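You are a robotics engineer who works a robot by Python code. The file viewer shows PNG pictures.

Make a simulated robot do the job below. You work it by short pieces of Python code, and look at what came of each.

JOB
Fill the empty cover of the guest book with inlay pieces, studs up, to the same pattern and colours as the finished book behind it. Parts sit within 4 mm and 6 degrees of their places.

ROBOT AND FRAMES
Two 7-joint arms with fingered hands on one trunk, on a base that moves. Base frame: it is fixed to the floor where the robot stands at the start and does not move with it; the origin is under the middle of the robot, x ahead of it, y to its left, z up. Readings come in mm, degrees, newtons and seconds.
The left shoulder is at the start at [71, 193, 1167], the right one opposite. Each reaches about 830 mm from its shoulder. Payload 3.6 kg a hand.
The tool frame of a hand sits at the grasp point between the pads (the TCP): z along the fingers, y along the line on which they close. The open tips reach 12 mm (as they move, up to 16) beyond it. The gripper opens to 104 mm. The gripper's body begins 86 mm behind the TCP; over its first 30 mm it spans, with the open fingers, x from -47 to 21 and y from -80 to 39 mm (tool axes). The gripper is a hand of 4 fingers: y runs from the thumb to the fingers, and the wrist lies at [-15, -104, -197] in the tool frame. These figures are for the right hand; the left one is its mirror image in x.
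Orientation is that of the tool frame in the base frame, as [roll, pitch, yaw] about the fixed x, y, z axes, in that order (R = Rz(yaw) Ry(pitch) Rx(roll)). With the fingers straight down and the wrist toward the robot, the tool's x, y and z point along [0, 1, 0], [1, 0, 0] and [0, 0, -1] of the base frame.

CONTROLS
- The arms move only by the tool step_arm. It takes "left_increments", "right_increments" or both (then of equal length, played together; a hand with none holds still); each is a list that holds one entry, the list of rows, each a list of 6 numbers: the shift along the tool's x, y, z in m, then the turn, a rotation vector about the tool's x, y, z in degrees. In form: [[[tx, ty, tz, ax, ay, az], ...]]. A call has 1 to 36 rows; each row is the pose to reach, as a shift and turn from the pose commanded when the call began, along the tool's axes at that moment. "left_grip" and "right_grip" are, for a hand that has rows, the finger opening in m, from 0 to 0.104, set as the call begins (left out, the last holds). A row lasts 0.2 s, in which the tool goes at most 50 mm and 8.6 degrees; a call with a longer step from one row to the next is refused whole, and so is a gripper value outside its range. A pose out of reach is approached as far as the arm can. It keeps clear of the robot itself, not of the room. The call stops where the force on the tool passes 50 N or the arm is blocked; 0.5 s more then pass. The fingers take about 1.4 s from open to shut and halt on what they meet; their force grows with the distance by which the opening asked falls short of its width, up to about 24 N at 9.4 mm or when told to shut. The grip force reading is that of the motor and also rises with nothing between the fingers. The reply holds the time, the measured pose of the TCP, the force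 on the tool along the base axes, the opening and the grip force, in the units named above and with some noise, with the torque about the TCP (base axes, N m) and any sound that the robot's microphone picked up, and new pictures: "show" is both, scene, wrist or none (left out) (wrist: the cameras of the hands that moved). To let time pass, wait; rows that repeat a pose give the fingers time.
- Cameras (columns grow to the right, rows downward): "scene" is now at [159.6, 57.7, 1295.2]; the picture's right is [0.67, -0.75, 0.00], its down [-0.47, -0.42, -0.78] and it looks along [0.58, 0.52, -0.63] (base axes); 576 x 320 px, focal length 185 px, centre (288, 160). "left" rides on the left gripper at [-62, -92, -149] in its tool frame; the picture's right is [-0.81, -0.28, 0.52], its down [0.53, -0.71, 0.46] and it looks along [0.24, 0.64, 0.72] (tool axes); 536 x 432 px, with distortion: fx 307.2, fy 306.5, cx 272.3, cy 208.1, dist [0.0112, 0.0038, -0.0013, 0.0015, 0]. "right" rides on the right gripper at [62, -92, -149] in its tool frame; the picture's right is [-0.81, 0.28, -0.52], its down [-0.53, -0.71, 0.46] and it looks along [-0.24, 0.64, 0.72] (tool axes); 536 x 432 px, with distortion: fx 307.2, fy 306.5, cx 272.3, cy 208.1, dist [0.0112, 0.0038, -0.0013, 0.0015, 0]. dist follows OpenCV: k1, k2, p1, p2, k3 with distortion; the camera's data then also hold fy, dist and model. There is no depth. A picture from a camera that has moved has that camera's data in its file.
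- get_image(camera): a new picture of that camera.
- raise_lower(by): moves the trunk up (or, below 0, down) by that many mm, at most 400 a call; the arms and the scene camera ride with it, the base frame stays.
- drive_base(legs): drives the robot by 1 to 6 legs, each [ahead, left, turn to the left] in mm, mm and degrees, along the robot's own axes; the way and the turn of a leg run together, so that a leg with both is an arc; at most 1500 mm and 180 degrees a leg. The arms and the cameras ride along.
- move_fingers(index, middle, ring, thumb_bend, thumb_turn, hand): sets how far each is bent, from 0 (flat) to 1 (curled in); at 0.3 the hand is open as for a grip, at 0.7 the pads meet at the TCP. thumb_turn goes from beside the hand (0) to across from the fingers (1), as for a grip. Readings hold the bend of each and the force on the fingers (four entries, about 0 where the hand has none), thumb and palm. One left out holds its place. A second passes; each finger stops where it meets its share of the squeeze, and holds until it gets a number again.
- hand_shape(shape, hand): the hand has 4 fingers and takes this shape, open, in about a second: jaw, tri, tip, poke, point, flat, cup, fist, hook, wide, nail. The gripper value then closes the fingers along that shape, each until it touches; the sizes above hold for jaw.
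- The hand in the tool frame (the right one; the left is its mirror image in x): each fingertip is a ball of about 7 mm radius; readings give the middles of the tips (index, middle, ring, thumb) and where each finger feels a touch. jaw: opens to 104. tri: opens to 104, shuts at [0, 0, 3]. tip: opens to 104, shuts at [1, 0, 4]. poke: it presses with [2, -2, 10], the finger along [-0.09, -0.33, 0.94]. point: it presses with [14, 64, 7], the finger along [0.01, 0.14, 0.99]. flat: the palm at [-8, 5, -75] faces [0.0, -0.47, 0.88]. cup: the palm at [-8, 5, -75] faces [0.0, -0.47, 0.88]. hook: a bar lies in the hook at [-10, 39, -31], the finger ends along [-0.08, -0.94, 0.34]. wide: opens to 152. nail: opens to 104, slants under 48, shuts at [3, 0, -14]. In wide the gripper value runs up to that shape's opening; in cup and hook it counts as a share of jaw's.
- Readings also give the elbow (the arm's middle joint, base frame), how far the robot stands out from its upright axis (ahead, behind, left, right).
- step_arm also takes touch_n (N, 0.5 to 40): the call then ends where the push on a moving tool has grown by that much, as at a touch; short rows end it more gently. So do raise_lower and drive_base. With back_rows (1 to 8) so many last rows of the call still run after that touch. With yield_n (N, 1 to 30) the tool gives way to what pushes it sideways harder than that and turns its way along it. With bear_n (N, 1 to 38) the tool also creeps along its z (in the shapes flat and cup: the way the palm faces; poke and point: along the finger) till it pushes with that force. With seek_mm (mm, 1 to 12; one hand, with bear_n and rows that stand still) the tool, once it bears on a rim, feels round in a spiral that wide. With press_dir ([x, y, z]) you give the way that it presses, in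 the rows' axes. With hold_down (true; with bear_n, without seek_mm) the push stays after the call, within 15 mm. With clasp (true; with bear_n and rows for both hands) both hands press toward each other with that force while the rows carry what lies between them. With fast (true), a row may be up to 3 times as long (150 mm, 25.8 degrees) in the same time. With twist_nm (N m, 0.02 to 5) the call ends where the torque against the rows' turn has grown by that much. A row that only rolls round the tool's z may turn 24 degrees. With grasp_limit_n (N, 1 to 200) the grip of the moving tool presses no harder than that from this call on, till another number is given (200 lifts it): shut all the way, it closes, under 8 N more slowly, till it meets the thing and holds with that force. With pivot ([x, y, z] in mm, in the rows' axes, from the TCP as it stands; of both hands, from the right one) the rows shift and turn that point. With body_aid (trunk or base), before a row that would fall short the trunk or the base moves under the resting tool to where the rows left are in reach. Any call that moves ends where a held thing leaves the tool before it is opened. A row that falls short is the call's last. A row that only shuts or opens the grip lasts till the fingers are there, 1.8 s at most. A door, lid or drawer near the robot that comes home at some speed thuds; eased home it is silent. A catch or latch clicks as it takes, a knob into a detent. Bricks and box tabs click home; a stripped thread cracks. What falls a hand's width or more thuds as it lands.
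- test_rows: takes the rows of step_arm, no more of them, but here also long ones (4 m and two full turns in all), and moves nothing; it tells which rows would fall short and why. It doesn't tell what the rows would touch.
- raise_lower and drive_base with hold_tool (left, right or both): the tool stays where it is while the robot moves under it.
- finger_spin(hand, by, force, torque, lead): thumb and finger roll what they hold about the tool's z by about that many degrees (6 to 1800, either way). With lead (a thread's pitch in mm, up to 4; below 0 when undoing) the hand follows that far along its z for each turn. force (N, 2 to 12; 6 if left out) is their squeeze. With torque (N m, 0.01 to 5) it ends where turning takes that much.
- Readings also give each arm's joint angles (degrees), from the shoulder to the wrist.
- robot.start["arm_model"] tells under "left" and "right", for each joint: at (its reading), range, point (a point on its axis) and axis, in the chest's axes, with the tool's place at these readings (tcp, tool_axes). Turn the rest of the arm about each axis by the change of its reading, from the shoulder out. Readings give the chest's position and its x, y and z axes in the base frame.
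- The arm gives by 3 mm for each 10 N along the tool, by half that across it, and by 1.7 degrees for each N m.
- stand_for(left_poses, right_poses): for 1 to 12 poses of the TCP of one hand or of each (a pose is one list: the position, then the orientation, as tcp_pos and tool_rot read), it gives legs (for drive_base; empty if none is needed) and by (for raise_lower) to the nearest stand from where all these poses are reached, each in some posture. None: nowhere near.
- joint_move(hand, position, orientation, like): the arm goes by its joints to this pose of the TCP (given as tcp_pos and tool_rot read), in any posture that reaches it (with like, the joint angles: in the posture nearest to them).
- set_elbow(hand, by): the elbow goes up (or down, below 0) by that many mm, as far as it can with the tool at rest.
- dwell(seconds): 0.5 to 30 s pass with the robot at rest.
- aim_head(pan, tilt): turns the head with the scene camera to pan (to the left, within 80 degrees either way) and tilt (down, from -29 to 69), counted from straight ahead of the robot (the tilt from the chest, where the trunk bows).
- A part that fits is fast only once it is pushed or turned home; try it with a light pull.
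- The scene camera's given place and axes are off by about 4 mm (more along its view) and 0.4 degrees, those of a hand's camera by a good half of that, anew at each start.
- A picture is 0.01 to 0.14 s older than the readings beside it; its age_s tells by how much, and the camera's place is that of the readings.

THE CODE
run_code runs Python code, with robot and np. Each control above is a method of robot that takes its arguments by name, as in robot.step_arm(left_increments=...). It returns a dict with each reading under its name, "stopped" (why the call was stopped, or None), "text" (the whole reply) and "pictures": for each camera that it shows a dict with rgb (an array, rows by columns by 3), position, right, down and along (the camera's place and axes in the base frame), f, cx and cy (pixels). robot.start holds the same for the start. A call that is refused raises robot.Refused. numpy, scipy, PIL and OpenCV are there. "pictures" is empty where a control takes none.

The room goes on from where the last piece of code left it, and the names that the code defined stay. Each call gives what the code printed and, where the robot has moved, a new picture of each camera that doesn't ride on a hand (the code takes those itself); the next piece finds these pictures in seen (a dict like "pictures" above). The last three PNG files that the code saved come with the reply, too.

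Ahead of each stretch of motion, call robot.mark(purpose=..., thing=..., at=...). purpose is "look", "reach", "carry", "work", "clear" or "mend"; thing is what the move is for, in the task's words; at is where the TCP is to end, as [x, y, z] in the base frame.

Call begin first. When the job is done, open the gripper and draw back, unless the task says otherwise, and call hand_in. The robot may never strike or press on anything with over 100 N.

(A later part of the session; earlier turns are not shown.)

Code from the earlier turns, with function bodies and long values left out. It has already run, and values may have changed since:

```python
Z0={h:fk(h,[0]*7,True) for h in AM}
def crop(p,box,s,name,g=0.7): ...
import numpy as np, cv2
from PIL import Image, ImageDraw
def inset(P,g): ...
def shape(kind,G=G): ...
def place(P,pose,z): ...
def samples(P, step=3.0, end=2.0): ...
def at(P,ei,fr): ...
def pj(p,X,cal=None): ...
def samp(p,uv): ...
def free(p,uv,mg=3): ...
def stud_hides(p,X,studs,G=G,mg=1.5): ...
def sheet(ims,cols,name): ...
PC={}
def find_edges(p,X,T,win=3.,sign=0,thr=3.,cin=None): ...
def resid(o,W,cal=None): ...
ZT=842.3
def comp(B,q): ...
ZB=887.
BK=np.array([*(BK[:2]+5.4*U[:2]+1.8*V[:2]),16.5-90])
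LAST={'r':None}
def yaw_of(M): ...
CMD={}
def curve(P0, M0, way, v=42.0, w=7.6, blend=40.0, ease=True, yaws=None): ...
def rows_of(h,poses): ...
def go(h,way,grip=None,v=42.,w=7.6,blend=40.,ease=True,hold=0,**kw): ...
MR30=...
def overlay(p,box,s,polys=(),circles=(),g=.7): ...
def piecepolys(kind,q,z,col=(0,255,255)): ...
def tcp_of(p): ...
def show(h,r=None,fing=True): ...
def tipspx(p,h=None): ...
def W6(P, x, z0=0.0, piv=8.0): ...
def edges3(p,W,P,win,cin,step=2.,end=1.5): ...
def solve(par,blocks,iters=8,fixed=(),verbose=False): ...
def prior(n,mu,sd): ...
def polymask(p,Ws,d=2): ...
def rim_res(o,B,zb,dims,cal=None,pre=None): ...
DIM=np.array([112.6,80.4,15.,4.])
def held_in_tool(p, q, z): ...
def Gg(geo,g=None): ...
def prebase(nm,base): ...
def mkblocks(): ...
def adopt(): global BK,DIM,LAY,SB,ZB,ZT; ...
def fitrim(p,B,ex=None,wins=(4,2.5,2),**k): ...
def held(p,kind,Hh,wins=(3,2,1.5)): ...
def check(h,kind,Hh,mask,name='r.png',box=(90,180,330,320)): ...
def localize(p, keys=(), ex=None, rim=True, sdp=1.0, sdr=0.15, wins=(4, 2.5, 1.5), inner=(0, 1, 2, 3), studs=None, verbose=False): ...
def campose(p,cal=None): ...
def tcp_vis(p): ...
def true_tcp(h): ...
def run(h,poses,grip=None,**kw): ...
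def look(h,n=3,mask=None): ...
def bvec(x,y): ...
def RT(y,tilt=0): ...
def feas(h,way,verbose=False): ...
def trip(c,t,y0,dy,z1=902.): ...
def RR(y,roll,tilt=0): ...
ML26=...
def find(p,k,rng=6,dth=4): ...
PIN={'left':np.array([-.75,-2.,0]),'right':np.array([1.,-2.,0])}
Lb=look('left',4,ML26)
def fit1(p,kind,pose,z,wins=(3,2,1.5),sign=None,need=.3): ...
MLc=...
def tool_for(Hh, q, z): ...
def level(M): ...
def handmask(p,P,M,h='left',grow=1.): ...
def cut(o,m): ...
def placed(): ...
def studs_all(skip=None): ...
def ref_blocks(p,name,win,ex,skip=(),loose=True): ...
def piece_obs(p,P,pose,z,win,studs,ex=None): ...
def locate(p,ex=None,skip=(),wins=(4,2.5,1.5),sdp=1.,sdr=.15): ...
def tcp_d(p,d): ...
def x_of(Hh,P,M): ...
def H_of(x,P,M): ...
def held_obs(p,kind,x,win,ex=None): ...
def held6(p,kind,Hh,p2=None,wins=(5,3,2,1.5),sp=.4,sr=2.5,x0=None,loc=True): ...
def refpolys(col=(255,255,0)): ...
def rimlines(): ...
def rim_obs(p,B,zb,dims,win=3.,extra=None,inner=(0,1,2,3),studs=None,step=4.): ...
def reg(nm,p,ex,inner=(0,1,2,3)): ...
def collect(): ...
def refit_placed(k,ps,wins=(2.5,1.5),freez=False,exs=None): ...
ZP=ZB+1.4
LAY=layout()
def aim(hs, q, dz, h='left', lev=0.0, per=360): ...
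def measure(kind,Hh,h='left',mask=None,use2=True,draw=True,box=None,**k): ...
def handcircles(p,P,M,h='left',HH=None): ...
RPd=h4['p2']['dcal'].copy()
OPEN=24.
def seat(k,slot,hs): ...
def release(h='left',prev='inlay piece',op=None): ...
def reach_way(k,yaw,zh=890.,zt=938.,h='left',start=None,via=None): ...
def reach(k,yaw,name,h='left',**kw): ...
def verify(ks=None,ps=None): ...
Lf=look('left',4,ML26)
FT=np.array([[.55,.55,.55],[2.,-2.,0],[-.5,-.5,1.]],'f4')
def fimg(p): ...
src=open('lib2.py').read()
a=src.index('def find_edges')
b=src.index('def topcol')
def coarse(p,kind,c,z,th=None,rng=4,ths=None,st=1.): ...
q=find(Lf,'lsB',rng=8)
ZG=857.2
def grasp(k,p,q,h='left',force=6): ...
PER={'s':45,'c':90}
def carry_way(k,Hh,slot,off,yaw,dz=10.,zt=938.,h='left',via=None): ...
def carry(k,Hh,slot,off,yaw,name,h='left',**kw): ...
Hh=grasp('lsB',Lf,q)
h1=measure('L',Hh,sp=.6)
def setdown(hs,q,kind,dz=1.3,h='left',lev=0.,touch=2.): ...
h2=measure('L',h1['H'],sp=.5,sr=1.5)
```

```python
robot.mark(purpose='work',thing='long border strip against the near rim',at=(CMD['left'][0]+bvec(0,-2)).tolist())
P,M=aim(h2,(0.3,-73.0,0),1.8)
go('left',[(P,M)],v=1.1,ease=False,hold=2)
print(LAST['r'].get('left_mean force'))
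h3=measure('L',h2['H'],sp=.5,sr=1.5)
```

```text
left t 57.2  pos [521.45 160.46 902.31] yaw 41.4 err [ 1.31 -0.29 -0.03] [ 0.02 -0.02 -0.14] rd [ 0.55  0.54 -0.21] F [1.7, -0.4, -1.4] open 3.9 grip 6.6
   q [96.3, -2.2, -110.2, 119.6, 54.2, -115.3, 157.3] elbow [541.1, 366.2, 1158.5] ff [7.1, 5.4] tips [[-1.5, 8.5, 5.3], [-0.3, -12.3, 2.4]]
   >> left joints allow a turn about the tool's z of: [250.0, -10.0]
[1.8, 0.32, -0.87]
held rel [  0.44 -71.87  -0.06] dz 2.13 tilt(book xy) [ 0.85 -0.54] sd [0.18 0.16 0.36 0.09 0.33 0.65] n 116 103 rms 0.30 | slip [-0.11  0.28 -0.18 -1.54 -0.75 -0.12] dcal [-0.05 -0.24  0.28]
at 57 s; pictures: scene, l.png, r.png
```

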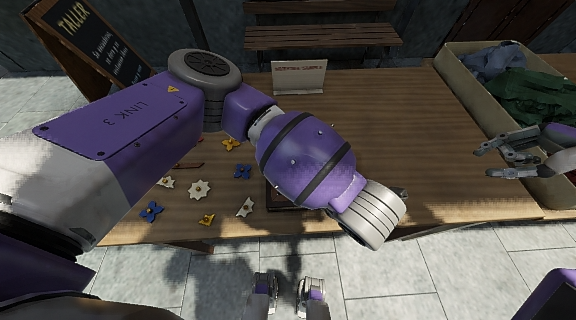

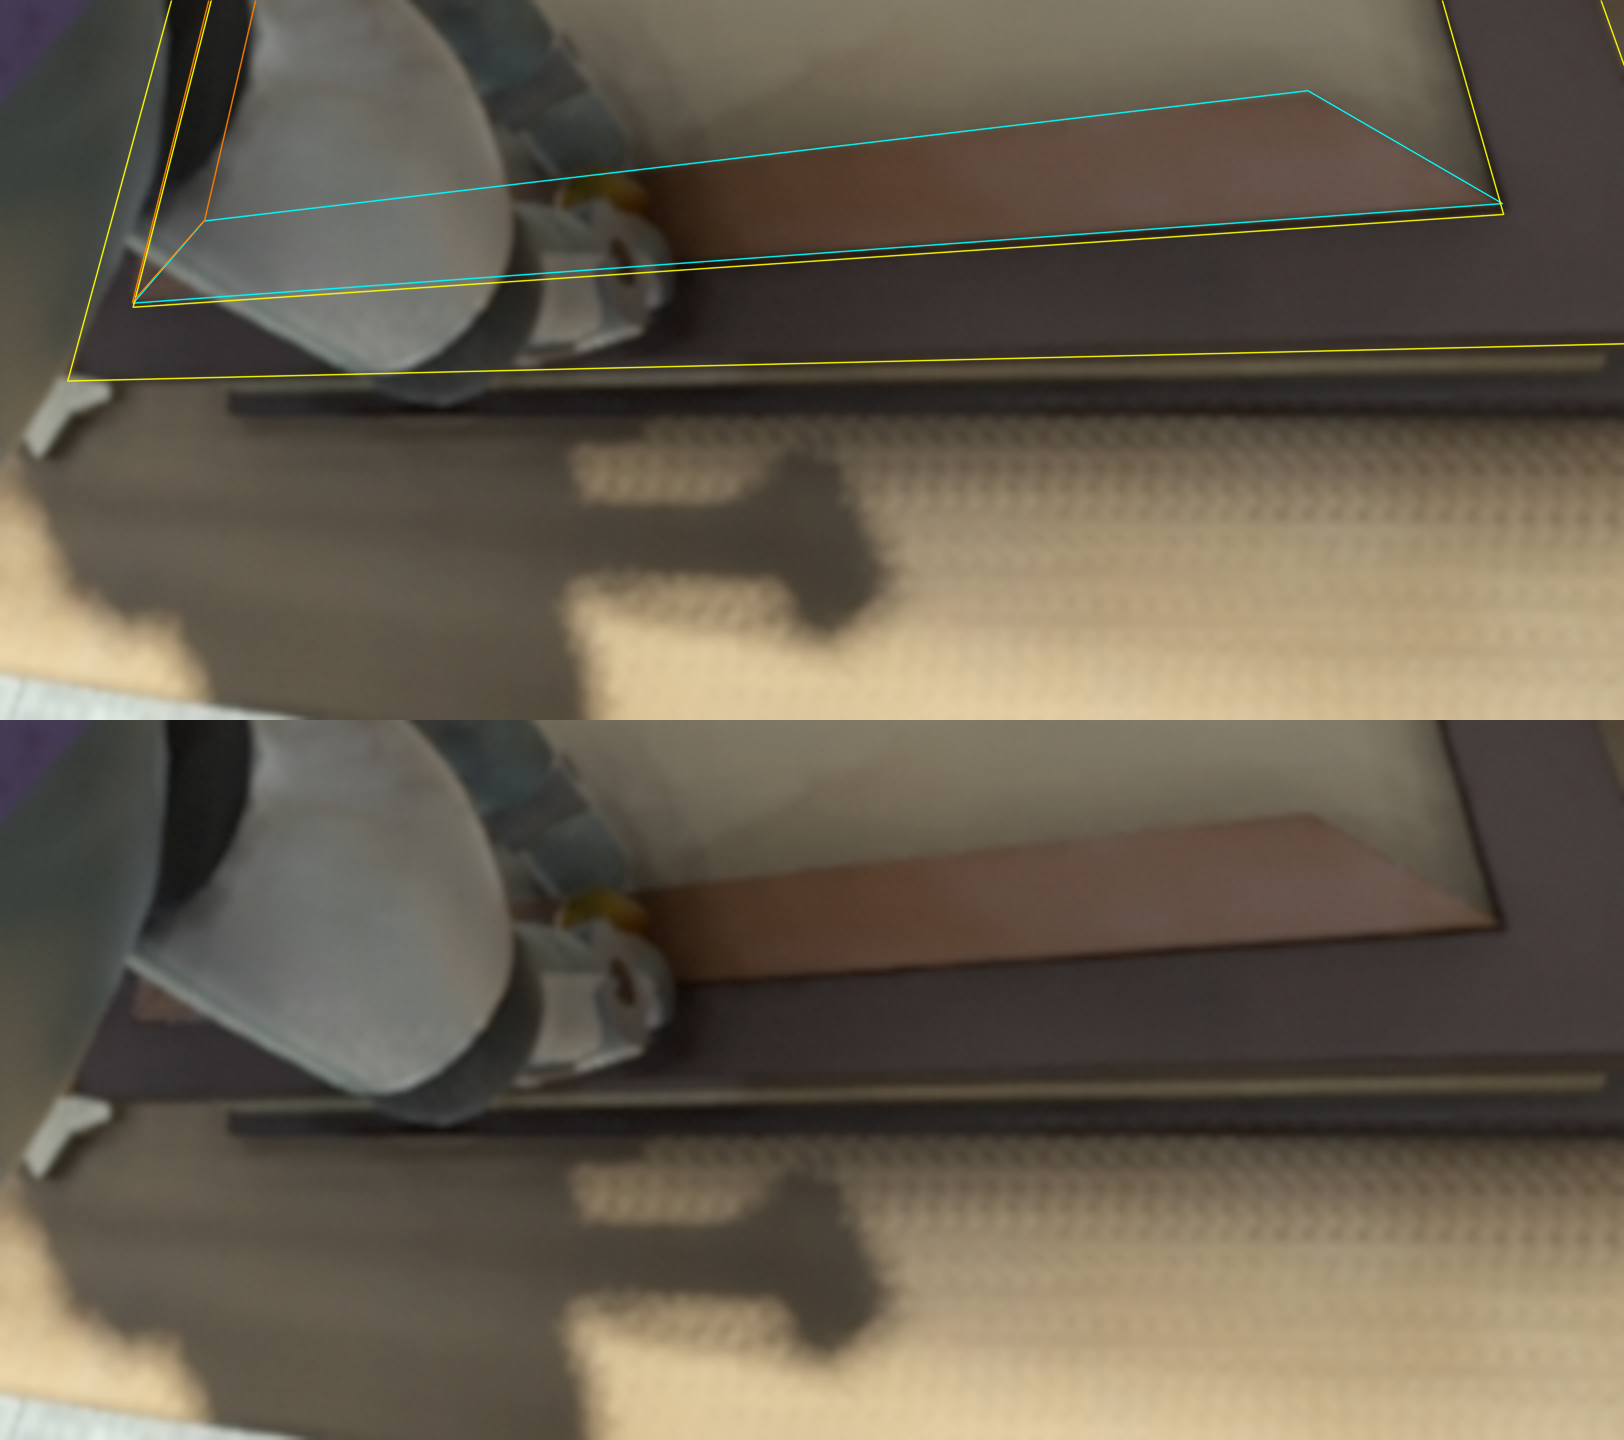

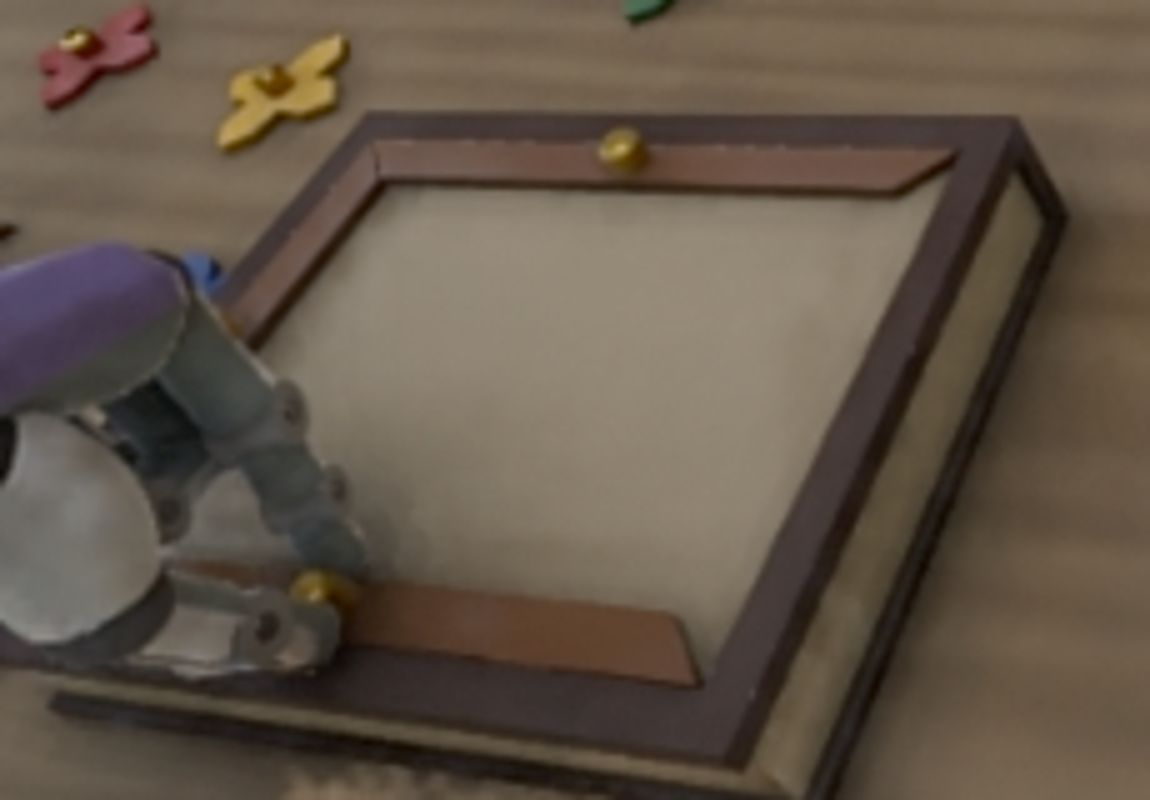

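```python
def release(h='left',prev='inlay piece',op=None,back=(0,0)):
    P0,M0=CMD[h]; P0=P0+bvec(*back); robot.mark(purpose='clear',thing=prev,at=(P0+[0,0,20]).tolist())
    run(h,[(P0+[0,0,0],M0),(P0+[0,0,.3],M0),(P0+[0,0,5],M0),(P0+[0,0,14],M0),(P0+[0,0,21],M0)],grip=op or OPEN)
def audit(p,p2=None,ks=None,upd=True,verbose=True):
    hm=None
    for pp in (p,p2):
        if pp is None: continue
        if pp is p2: hm=handmask(p2,*tcp_d(p,p['dcal'])); p2['dcal']=RPd.copy()
        locate(pp,hm,skip=ks[:1] if ks else (),wins=(3,2,1.5))
    for k in ks or placed():
        d=PC[k]; W=place(shape(d['kind']),d['pose'],ZP)
        if free(p,pj(p,at(W,*samples(shape(d['kind']))))).mean()<.25: continue
        out=refit_placed(k,[p]+([p2] if p2 is not None else []),exs=[None,hm])
        dz=refit_placed(k,[p,p2],freez=True,exs=[None,hm])[1] if p2 is not None else 0
        if verbose: print('  ',d['slot'],'err',out[2],'sd',out[3],'dz %.1f'%dz,out[4],'moved',out[0]-d['pose'])
        if upd and out[3][:2].max()<.5: d['pose']=out[0]
def after(k,slot,hs,name,back=(0,0),op=None,others=True):
    seat(k,slot,hs); release(prev=name,back=back,op=op)
    p=look('left',4,ML26); p2=look('right',3,MR30); audit(p,p2,[k]+([j for j in placed() if j!=k and np.linalg.norm(PC[j]['pose'][:2]-PC[k]['pose'][:2])<(135 if PC[k]['kind'] in 'LS' else 75)] if others else []))
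    return p,p2
def hover(k,yaw,name,rng=8,**kw):
    reach(k,yaw,name,**kw); p=look('left',4,ML26); q=find(p,k,rng=rng,dth=6)
    overlay(p,(200,190,500,390),5,piecepolys(PC[k]['kind'],PC[k]['pose'] if q is None else q,ZT)).save('l.png'); return p,q
pa,pb=after('lsB','stripN',h3,'long border strip',back=(0,.4))
overlay(pa,(110,100,536,380),4,refpolys()).save('s.png')
p,q=hover('ssA',30,'short border strip')
```

```text
left t 59.5  pos [519.66 160.73 923.84] yaw 41.3 err [-1.2  -0.06  0.51] [-0.01  0.06 -0.15] rd [ 0.64 -0.13 -0.44] F [-0.8, 0.1, -0.3] open 23.4 grip 0.0
   q [100.1, -2.6, -108.8, 121.6, 58.8, -115.2, 158.9] elbow [546.7, 363.6, 1176.4] ff [0.0, 0.0] tips [[0.6, 19.8, 4.2], [-0.4, -20.5, 3.0]]
   >> left joints allow a turn about the tool's z of: [250.0, -10.0]
   stripN err [ 0.69  0.08 -0.07] sd [0.09 0.15 0.06] dz -0.1 [90, 98] moved [ 0.38 -0.14 -0.01]
    4 hort: row 2, 3 (row 2: joint 4 at its end (1 is at the shoulder); short by 40.0 mm and 0.0 degrees; another posture of the arm reaches the last pose; with body_aid the 
Traceback (most recent call last):
  File "code64", line 27, in <module>
    p,q=hover('ssA',30,'short border strip')
        ~~~~~^^^^^^^^^^^^^^^^^^^^^^^^^^^^^^^
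  File "code64", line 23, in hover
    reach(k,yaw,name,**kw); p=look('left',4,ML26); q=find(p,k,rng=rng,dth=6)
    ~~~~~^^^^^^^^^^^^^^^^^
  File "code59", line 29, in reach
    if not feas(h,way+[(way[-1][0]*[1,1,0]+[0,0,ZG],way[-1][1])],True): raise RuntimeError('path not in reach')
                                                                        ^^^^^^^^^^^^^^^^^^^^^^^^^^^^^^^^^^^^^^^
RuntimeError: path not in reach
at 60 s; pictures: scene, s.png
```

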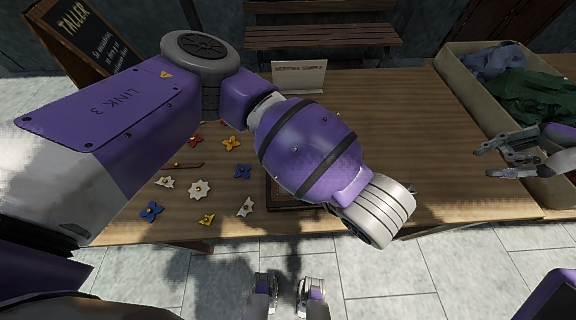

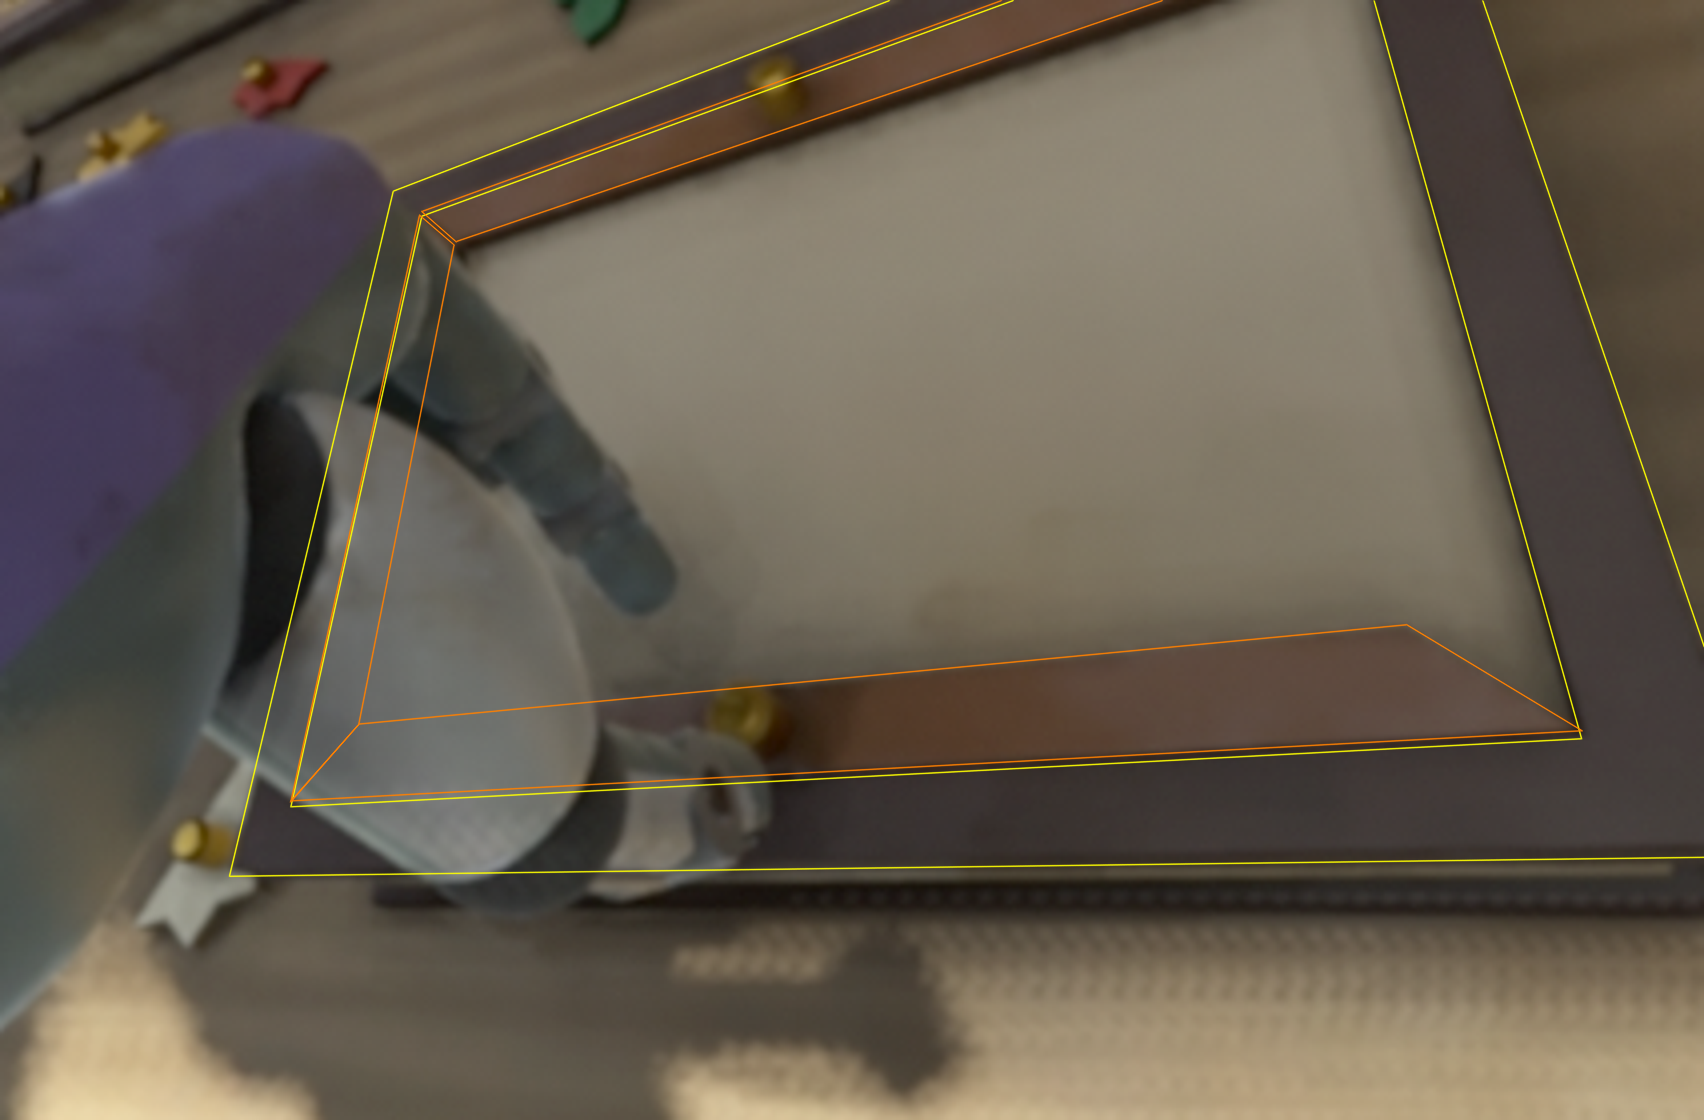

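```python
def shoulder(h='left'):
    r=LAST['r']; return np.array(r['chest position'])+np.array(r['chest axes']).T@Z0[h][2][1]
def tyaw(M): return (yaw_of(M)-16.7+180)%360-180
def bow(Pa,ya,Pb,yb,bump,z,h='left',fr=(.3,.55,.78),ys=None):
    # middle points between two places, bowed away from the shoulder
    S=shoulder(h); out=[]
    for i,f in enumerate(fr):
        y=ya+(yb-ya)*(ys[i] if ys else f); P=np.r_[Pa[:2]+(Pb[:2]-Pa[:2])*f,z]
        d=P[:2]-S[:2]; d=d/np.linalg.norm(d)
        P[:2]+=d*bump*np.sin(np.pi*f); out.append((P,RT(y)))
    return out
def feas(h,way,verbose=False,v=60,w=12):
    ps=curve(*CMD[h],way,v=v,w=w,blend=30,ease=False)
    if len(ps)>36: ps=[ps[i] for i in np.linspace(0,len(ps)-1,36).round().astype(int)]
    t=robot.test_rows(**{h+'_increments':[rows_of(h,ps)]})['text']
    ok=t.startswith('every row')
    if verbose and not ok: print('   ',len(ps),t.split('\n')[0][22:170])
    return ok
def reach_way(k,yaw,bump=0,zh=890.,zt=936.,h='left',start=None):
    P0,M0=start or CMD[h]; c=PC[k]['pose']; M1=RT(yaw); P1=np.r_[c[:2],zh]-M1@PIN[h]
    y0=tyaw(M0); d=P1[:2]-P0[:2]; L=np.linalg.norm(d)
    return [(np.r_[P0[:2]+d*min(.1,20/L),zt-3],RT(y0+(yaw-y0)*.06))]+bow(P0,y0,P1,yaw,bump,zt,h)+[(np.r_[P1[:2]-d*min(.07,12/L),zh+20],RT(y0+(yaw-y0)*.98)),(P1,M1)]
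BUMPS=(0,45,90,140)
def reach(k,yaw,name,h='left',**kw):
    for b in BUMPS:
        way=reach_way(k,yaw,b,h=h,**kw)
        if feas(h,way+[(way[-1][0]*[1,1,0]+[0,0,ZG],way[-1][1])],b==BUMPS[-1]): break
    else: raise RuntimeError('path not in reach')
    print('bump',b); robot.mark(purpose='reach',thing=name,at=[*PC[k]['pose'][:2],ZG])
    go(h,way,v=42,blend=45)
def carry_path(P0,y0,Pt,y1,bump,zt=938.,h='left'):
    d=Pt[:2]-P0[:2]; L=np.linalg.norm(d)
    return [(P0+[0,0,40],RT(y0)),(np.r_[P0[:2]+d*min(.12,30/L),zt-8],RT(y0+(y1-y0)*.07))]+bow(P0,y0,Pt,y1,bump,zt,h,fr=(.33,.56,.78),ys=(.32,.58,.82))+[(np.r_[Pt[:2]-d*min(.05,8/L),zt-4],RT(y0+(y1-y0)*.995)),(Pt,RT(y1))]
def carry_goal(Hh,slot,off,yaw,dz=10.):
    kind,q,_=LAY[slot]; per=PER.get(kind,360); t=comp(BK,np.array(q)+off); best=None
    for j in range(int(360/per)):
        Pt,Mt=tool_for(Hh,t+[0,0,j*per],ZB+dz); y=(tyaw(Mt)-yaw+180)%360-180
        if best is None or abs(y)<abs(best[0]): best=(y,Pt)
    return best[1],yaw+best[0]
def carry(k,Hh,slot,off,yaw,name,h='left',dz=10.,**kw):
    Pt,y1=carry_goal(Hh,slot,np.array(off,float),yaw,dz); P0,M0=CMD[h]
    for b in BUMPS:
        way=carry_path(P0,tyaw(M0),Pt,y1,b,h=h,**kw)
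        if feas(h,way+[(Pt-[0,0,dz],way[-1][1])],b==BUMPS[-1]): break
    else: raise RuntimeError('path not in reach')
    print('turn',round(tyaw(M0)),'->',round(y1),'bump',b); robot.mark(purpose='carry',thing=name,at=(Pt-[0,0,dz-1.4]).tolist())
    go(h,way,v=40,w=7.4,blend=35)
def plan(k,slot,yps,h='left',yrange=(-150,60)):
    # which pick turns and place turns are in reach, as one run from where the hand is
    kind,q,_=LAY[slot]; per=PER.get(kind,360); t=comp(BK,q); c=PC[k]['pose']; out=[]
    for yp in yps:
        for b in BUMPS:
            w1=reach_way(k,yp,b,h=h); Pg=w1[-1][0]*[1,1,0]+[0,0,ZG]; w1=w1+[(Pg,RT(yp))]
            if feas(h,w1): break
        else: print(k,'pick',yp,'no'); continue
        d0=(t[2]-c[2])%per; res=[]
        for y1 in yp+d0+per*np.arange(-10,10):
            if not(yrange[0]<=y1<=yrange[1]) or abs(y1-yp)>(190 if per==360 else 100): continue
            for b2 in BUMPS:
                if feas(h,w1+carry_path(Pg,yp,np.r_[t[:2],ZB+22],y1,b2,h=h)+[(np.r_[t[:2],ZB+12],RT(y1))],v=75,w=15): res.append((round(y1),b2)); break
            else: res.append((round(y1),None))
        print(k,'pick',yp,'bump',b,'->',slot,res)
plan('ssA','stripR',(0,15,30))
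```

```text
ssA pick 0 bump 45 -> stripR [(-90, 0)]
ssA pick 15 bump 45 -> stripR [(-75, 0)]
ssA pick 30 bump 45 -> stripR [(-60, 0)]
at 60 s; pictures: scene
```

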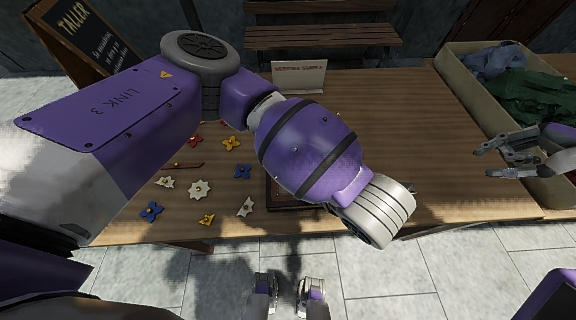

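```python
p,q=hover('ssA',30,'short border strip')
```

```text
bump 45
left t 62.5  pos [534.64 588.95 889.62] yaw 46.5 err [-0.87 -0.15 -0.38] [-0.06 -0.09 -0.17] rd [ 0.06 -0.25 -0.42] F [0.0, -0.7, -0.8] open 23.5 grip 0.0
   q [109.5, 84.9, -124.5, 129.4, 25.2, -68.3, 105.9] elbow [248.3, 673.0, 1224.8] ff [0.0, 0.1] tips [[0.2, 18.6, 3.7], [-0.4, -20.5, 3.0]]
   >> left joints allow a turn about the tool's z of: [50.0, -90.0]
ssA at [534.78 584.41 107.5 ] shift [-0.19 -3.83  0.77] rms 0.58 65
at 63 s; pictures: scene, l.png
```

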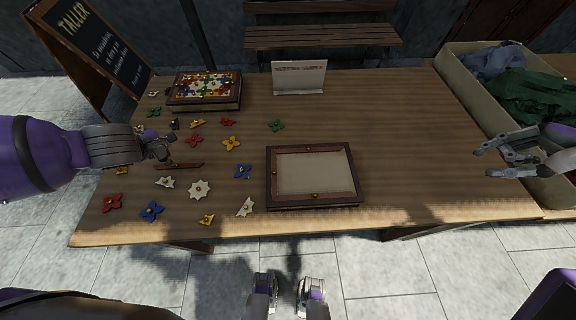

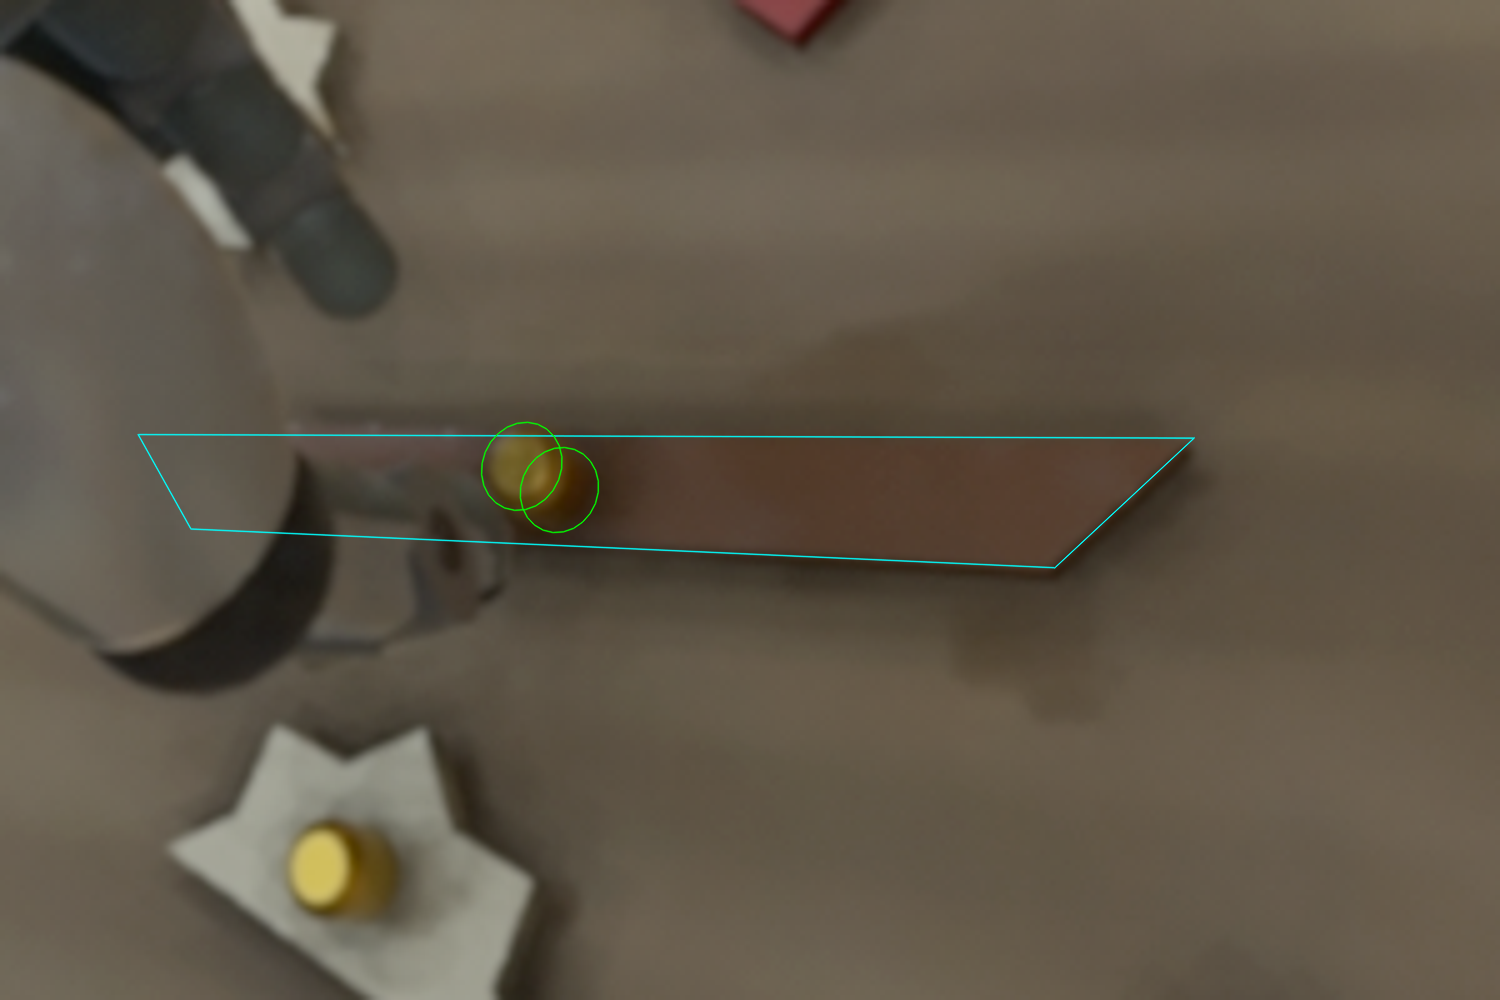

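```python
def edge_obs(p,P,pose,z,win,sign=None,studs=None,step=3.,end=2.,thr=3.,sel=None):
    ei,fr=samples(P,step,end)
    W=place(P,pose,z); X=at(W,ei,fr); T=W[(ei+1)%len(W)]-W[ei]; T/=np.linalg.norm(T,axis=1)[:,None]; cin=None
    if sign is None:
        Xi=place(at(inset(P,3.),ei,fr),pose,z); uv=pj(p,Xi); ok=free(p,uv)
        if studs is not None and len(studs): ok&=~stud_hides(p,Xi,studs)
        if ok.sum()>=3:
            w=np.exp(-.5*(np.linalg.norm(X[:,None]-Xi[ok][None],axis=2)/8)**2)+1e-9; cin=((w@samp(p,uv)[ok])/w.sum(1)[:,None])[:,None,:]
    uv,n,ok,g=find_edges(p,X,T,win,sign or 0,thr,cin)
    if studs is not None and len(studs): ok&=~stud_hides(p,X,studs)
    return dict(p=p,ei=ei[ok],fr=fr[ok],uv=uv[ok],n=n[ok],g=g[ok],tot=len(ei))
q=fit1(p,'S',q,ZT)[0]; print(q)
Hh=grasp('ssA',p,q)
carry('ssA',Hh,'stripR',(0.5,0,0),-60,'short border strip')
h1=measure('S',Hh,sp=.6); print(LAY['stripR'])
for k in ('lsA','lsB'): print(k,refit_placed(k,[h1['p']])[2:])
```

```text
[535.36 585.09 106.56]
left t 63.8  pos [537.19 586.37 856.93] yaw 46.5 err [ 0.94  0.35 -0.35] [-0.05 -0.18 -0.07] rd [ 0.01  0.33 -0.03] F [-0.3, -0.5, 0.2] open 23.5 grip 0.0
   q [104.4, 80.4, -125.8, 125.5, 20.6, -66.0, 112.3] elbow [271.2, 672.7, 1221.3] ff [0.1, 0.1] tips [[0.2, 18.6, 3.7], [-0.4, -20.5, 3.0]]
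   >> left joints allow a turn about the tool's z of: [50.0, -90.0]
ssA at [535.71 585.18 106.91] shift [0.35 0.09 0.35] rms 0.34 57
stud in tool [ 0.29 -1.9  11.54]
left t 65.3  pos [537.26 586.3  856.75] yaw 46.5 err [ 0.78  0.2  -0.44] [-0.03 -0.13 -0.04] rd [ 0.04  0.3  -0.05] F [0.6, 0.2, -0.3] open 6.3 grip 5.8
   q [104.4, 80.3, -125.8, 125.5, 20.5, -66.0, 112.4] elbow [271.2, 672.7, 1221.3] ff [6.1, 6.1] tips [[-1.5, 11.1, 4.5], [-0.3, -11.2, 2.9]]
   >> left joints allow a turn about the tool's z of: [50.0, -90.0]
gripped: moved [ 1.46  1.77 -1.68] in tool [ 0.54  0.39 11.37] rms 0.25 touch [[-0.8, 6.7, 3.8], [0.3, -4.7, 3.4]]
turn 30 -> -59 bump 0
left t 69.1  pos [619.05  80.71 909.19] yaw -42.0 err [ 0.84 -0.53 -1.19] [-0.05  0.42 -0.09] rd [0.65 0.19 1.11] F [0.2, 0.4, -1.0] open 6.9 grip 5.7
   q [106.3, 10.0, -112.1, 109.3, 41.0, -51.5, 71.1] elbow [542.7, 432.4, 1210.4] ff [6.0, 6.0] tips [[-1.5, 11.1, 4.5], [-1.2, -10.8, 3.2]]
   >> left joints allow a turn about the tool's z of: [30.0, -130.0]
held rel [105.3   -0.22  90.81] dz 10.01 tilt(book xy) [-1.75  2.69] sd [0.17 0.2  0.27 0.17 0.78 0.4 ] n 66 70 rms 0.27 | slip [-0.41  0.21 -0.56  2.85  0.22 -0.88] dcal [-0.2  -0.65 -0.46]
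('S', (103.55000000000001, 0, 90), 'b')
lsA (array([ 0.59,  0.48, -0.16]), array([0.87, 2.87, 0.17]), [59])
lsB (array([ 0.25,  0.03, -0.  ]), array([0.15, 0.14, 0.11]), [56])
at 69 s; pictures: scene, s.png, l.png, r.png
```

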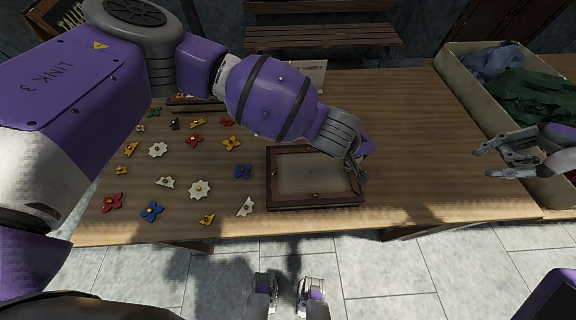

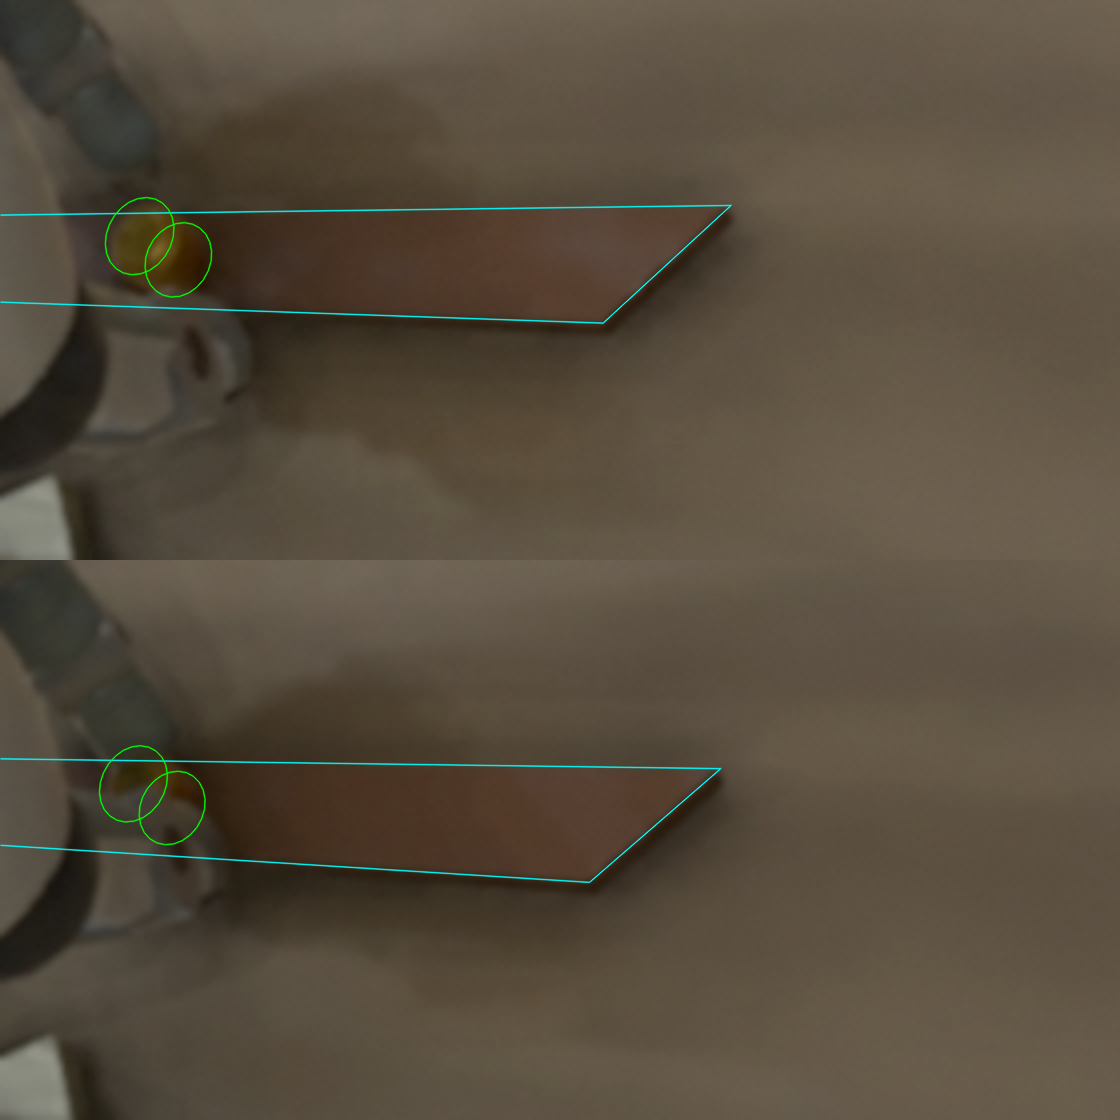

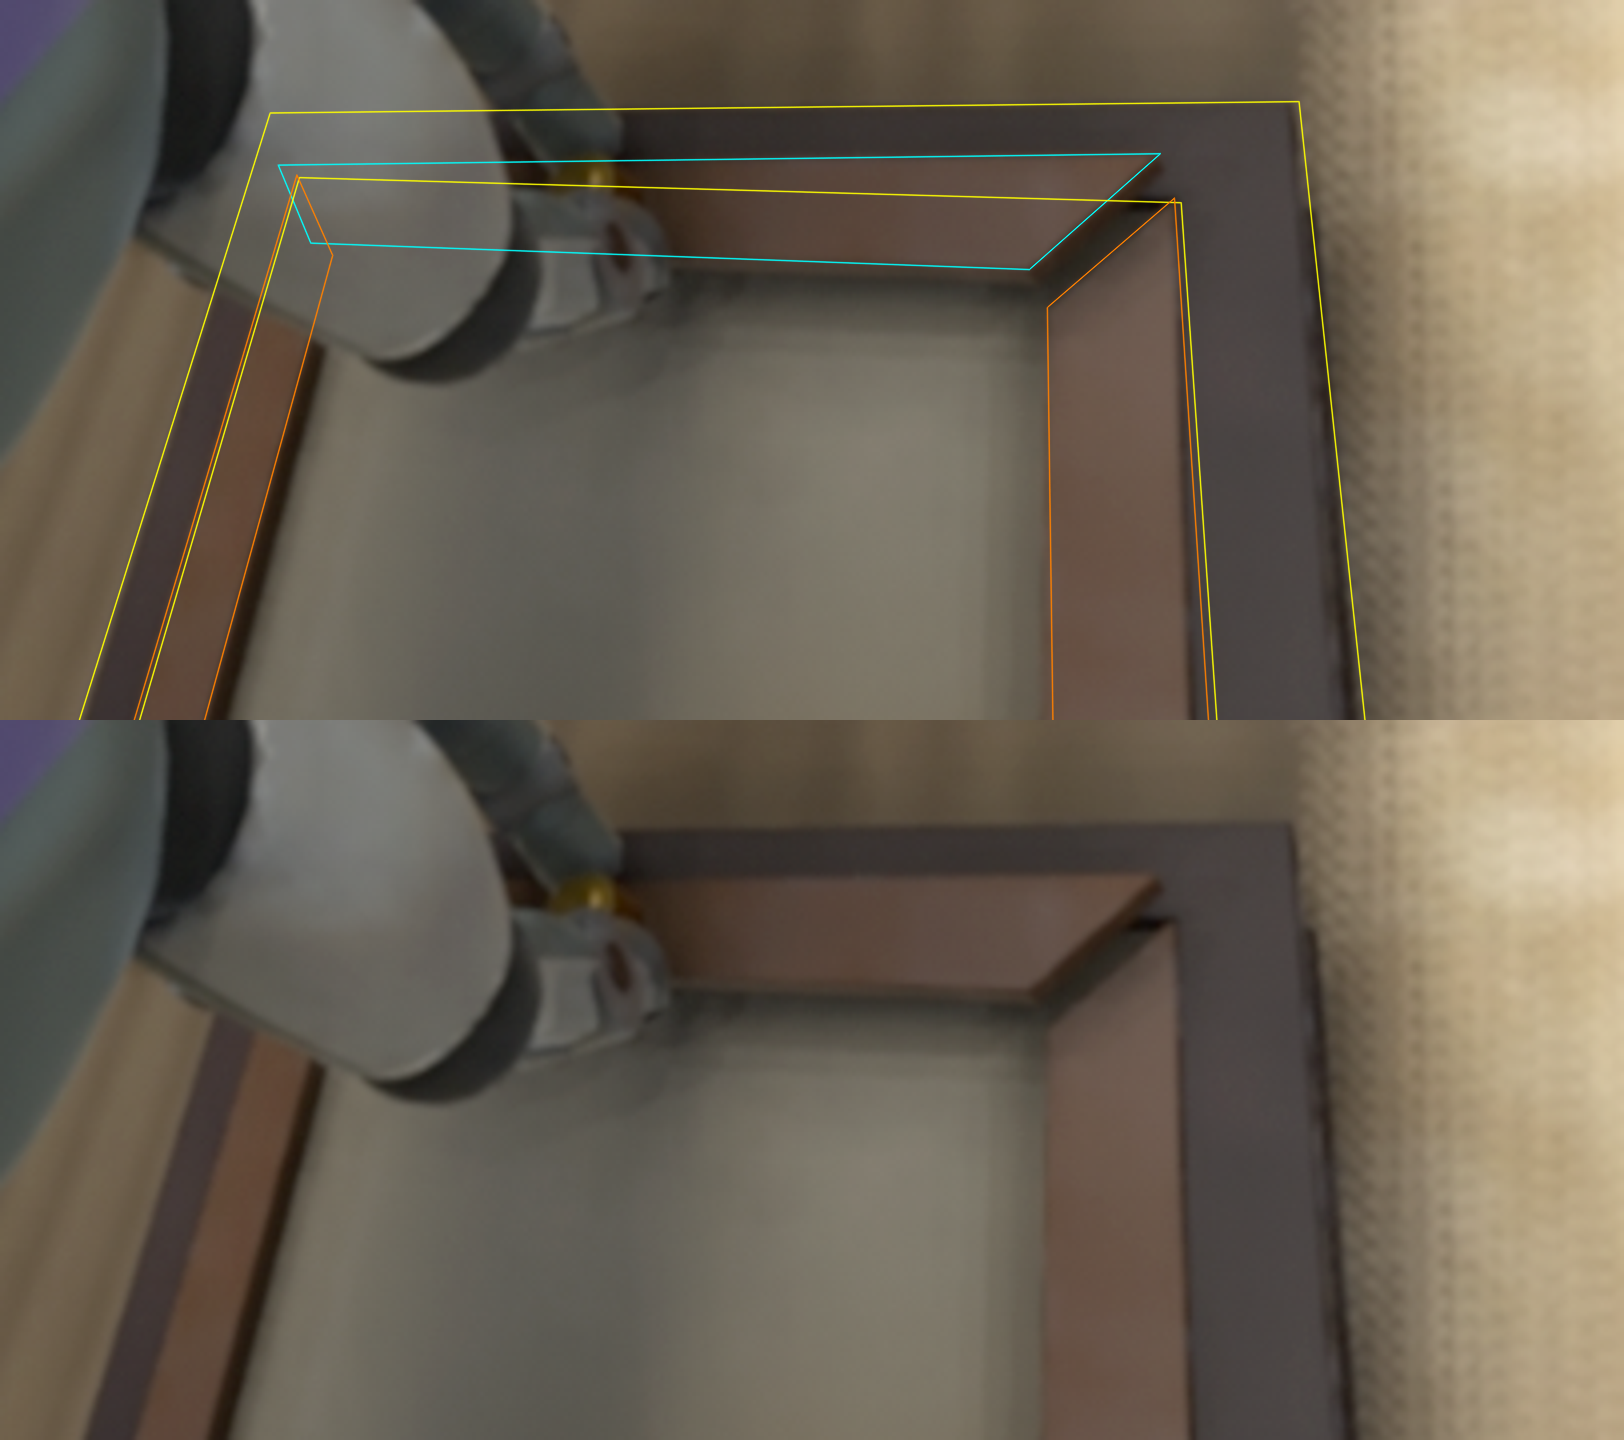

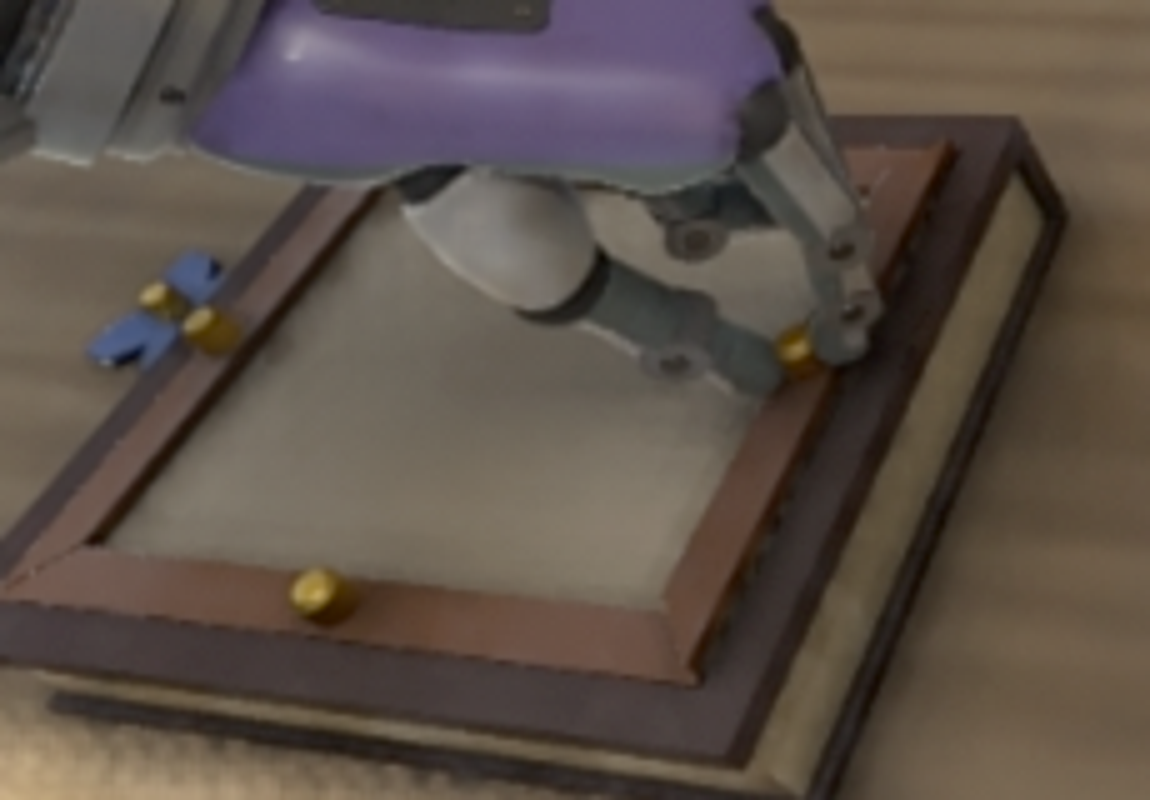

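```python
p=h1['p']; ex=polymask(p,[h1['W'],h1['W']-[0,0,4]],3)
def resplot(p,ex,name):
    im=np.array(crop(p,(0,0,536,432),3,None)); obs=[]
    for o in rim_obs(p,BK,ZB,DIM,5,ex,inner=[]): obs.append((o,rim_res(o,BK,ZB,DIM)))
    for k in placed():
        P=shape(PC[k]['kind']); o=piece_obs(p,P,PC[k]['pose'],ZP,5,[(*PC[j]['pose'][:2],ZP) for j in placed()],ex); obs.append((o,resid(o,place(P,PC[k]['pose'],ZP))))
    for o,r_ in obs:
        for uv,n,e in zip(o['uv'],o['n'],r_):
            a=(uv+.5)*3; b=a+n*e*15; cv2.line(im,tuple(a.round().astype(int).tolist()),tuple(b.round().astype(int).tolist()),(255,255,0),1,cv2.LINE_AA); cv2.circle(im,tuple(a.round().astype(int).tolist()),1,(255,0,0),-1)
    Image.fromarray(im).save(name)
resplot(p,ex,'l.png'); print(p['dcal'])
```

```text
[-0.2  -0.65 -0.46  0.03  0.07 -0.12]
at 69 s; pictures: l.png
```

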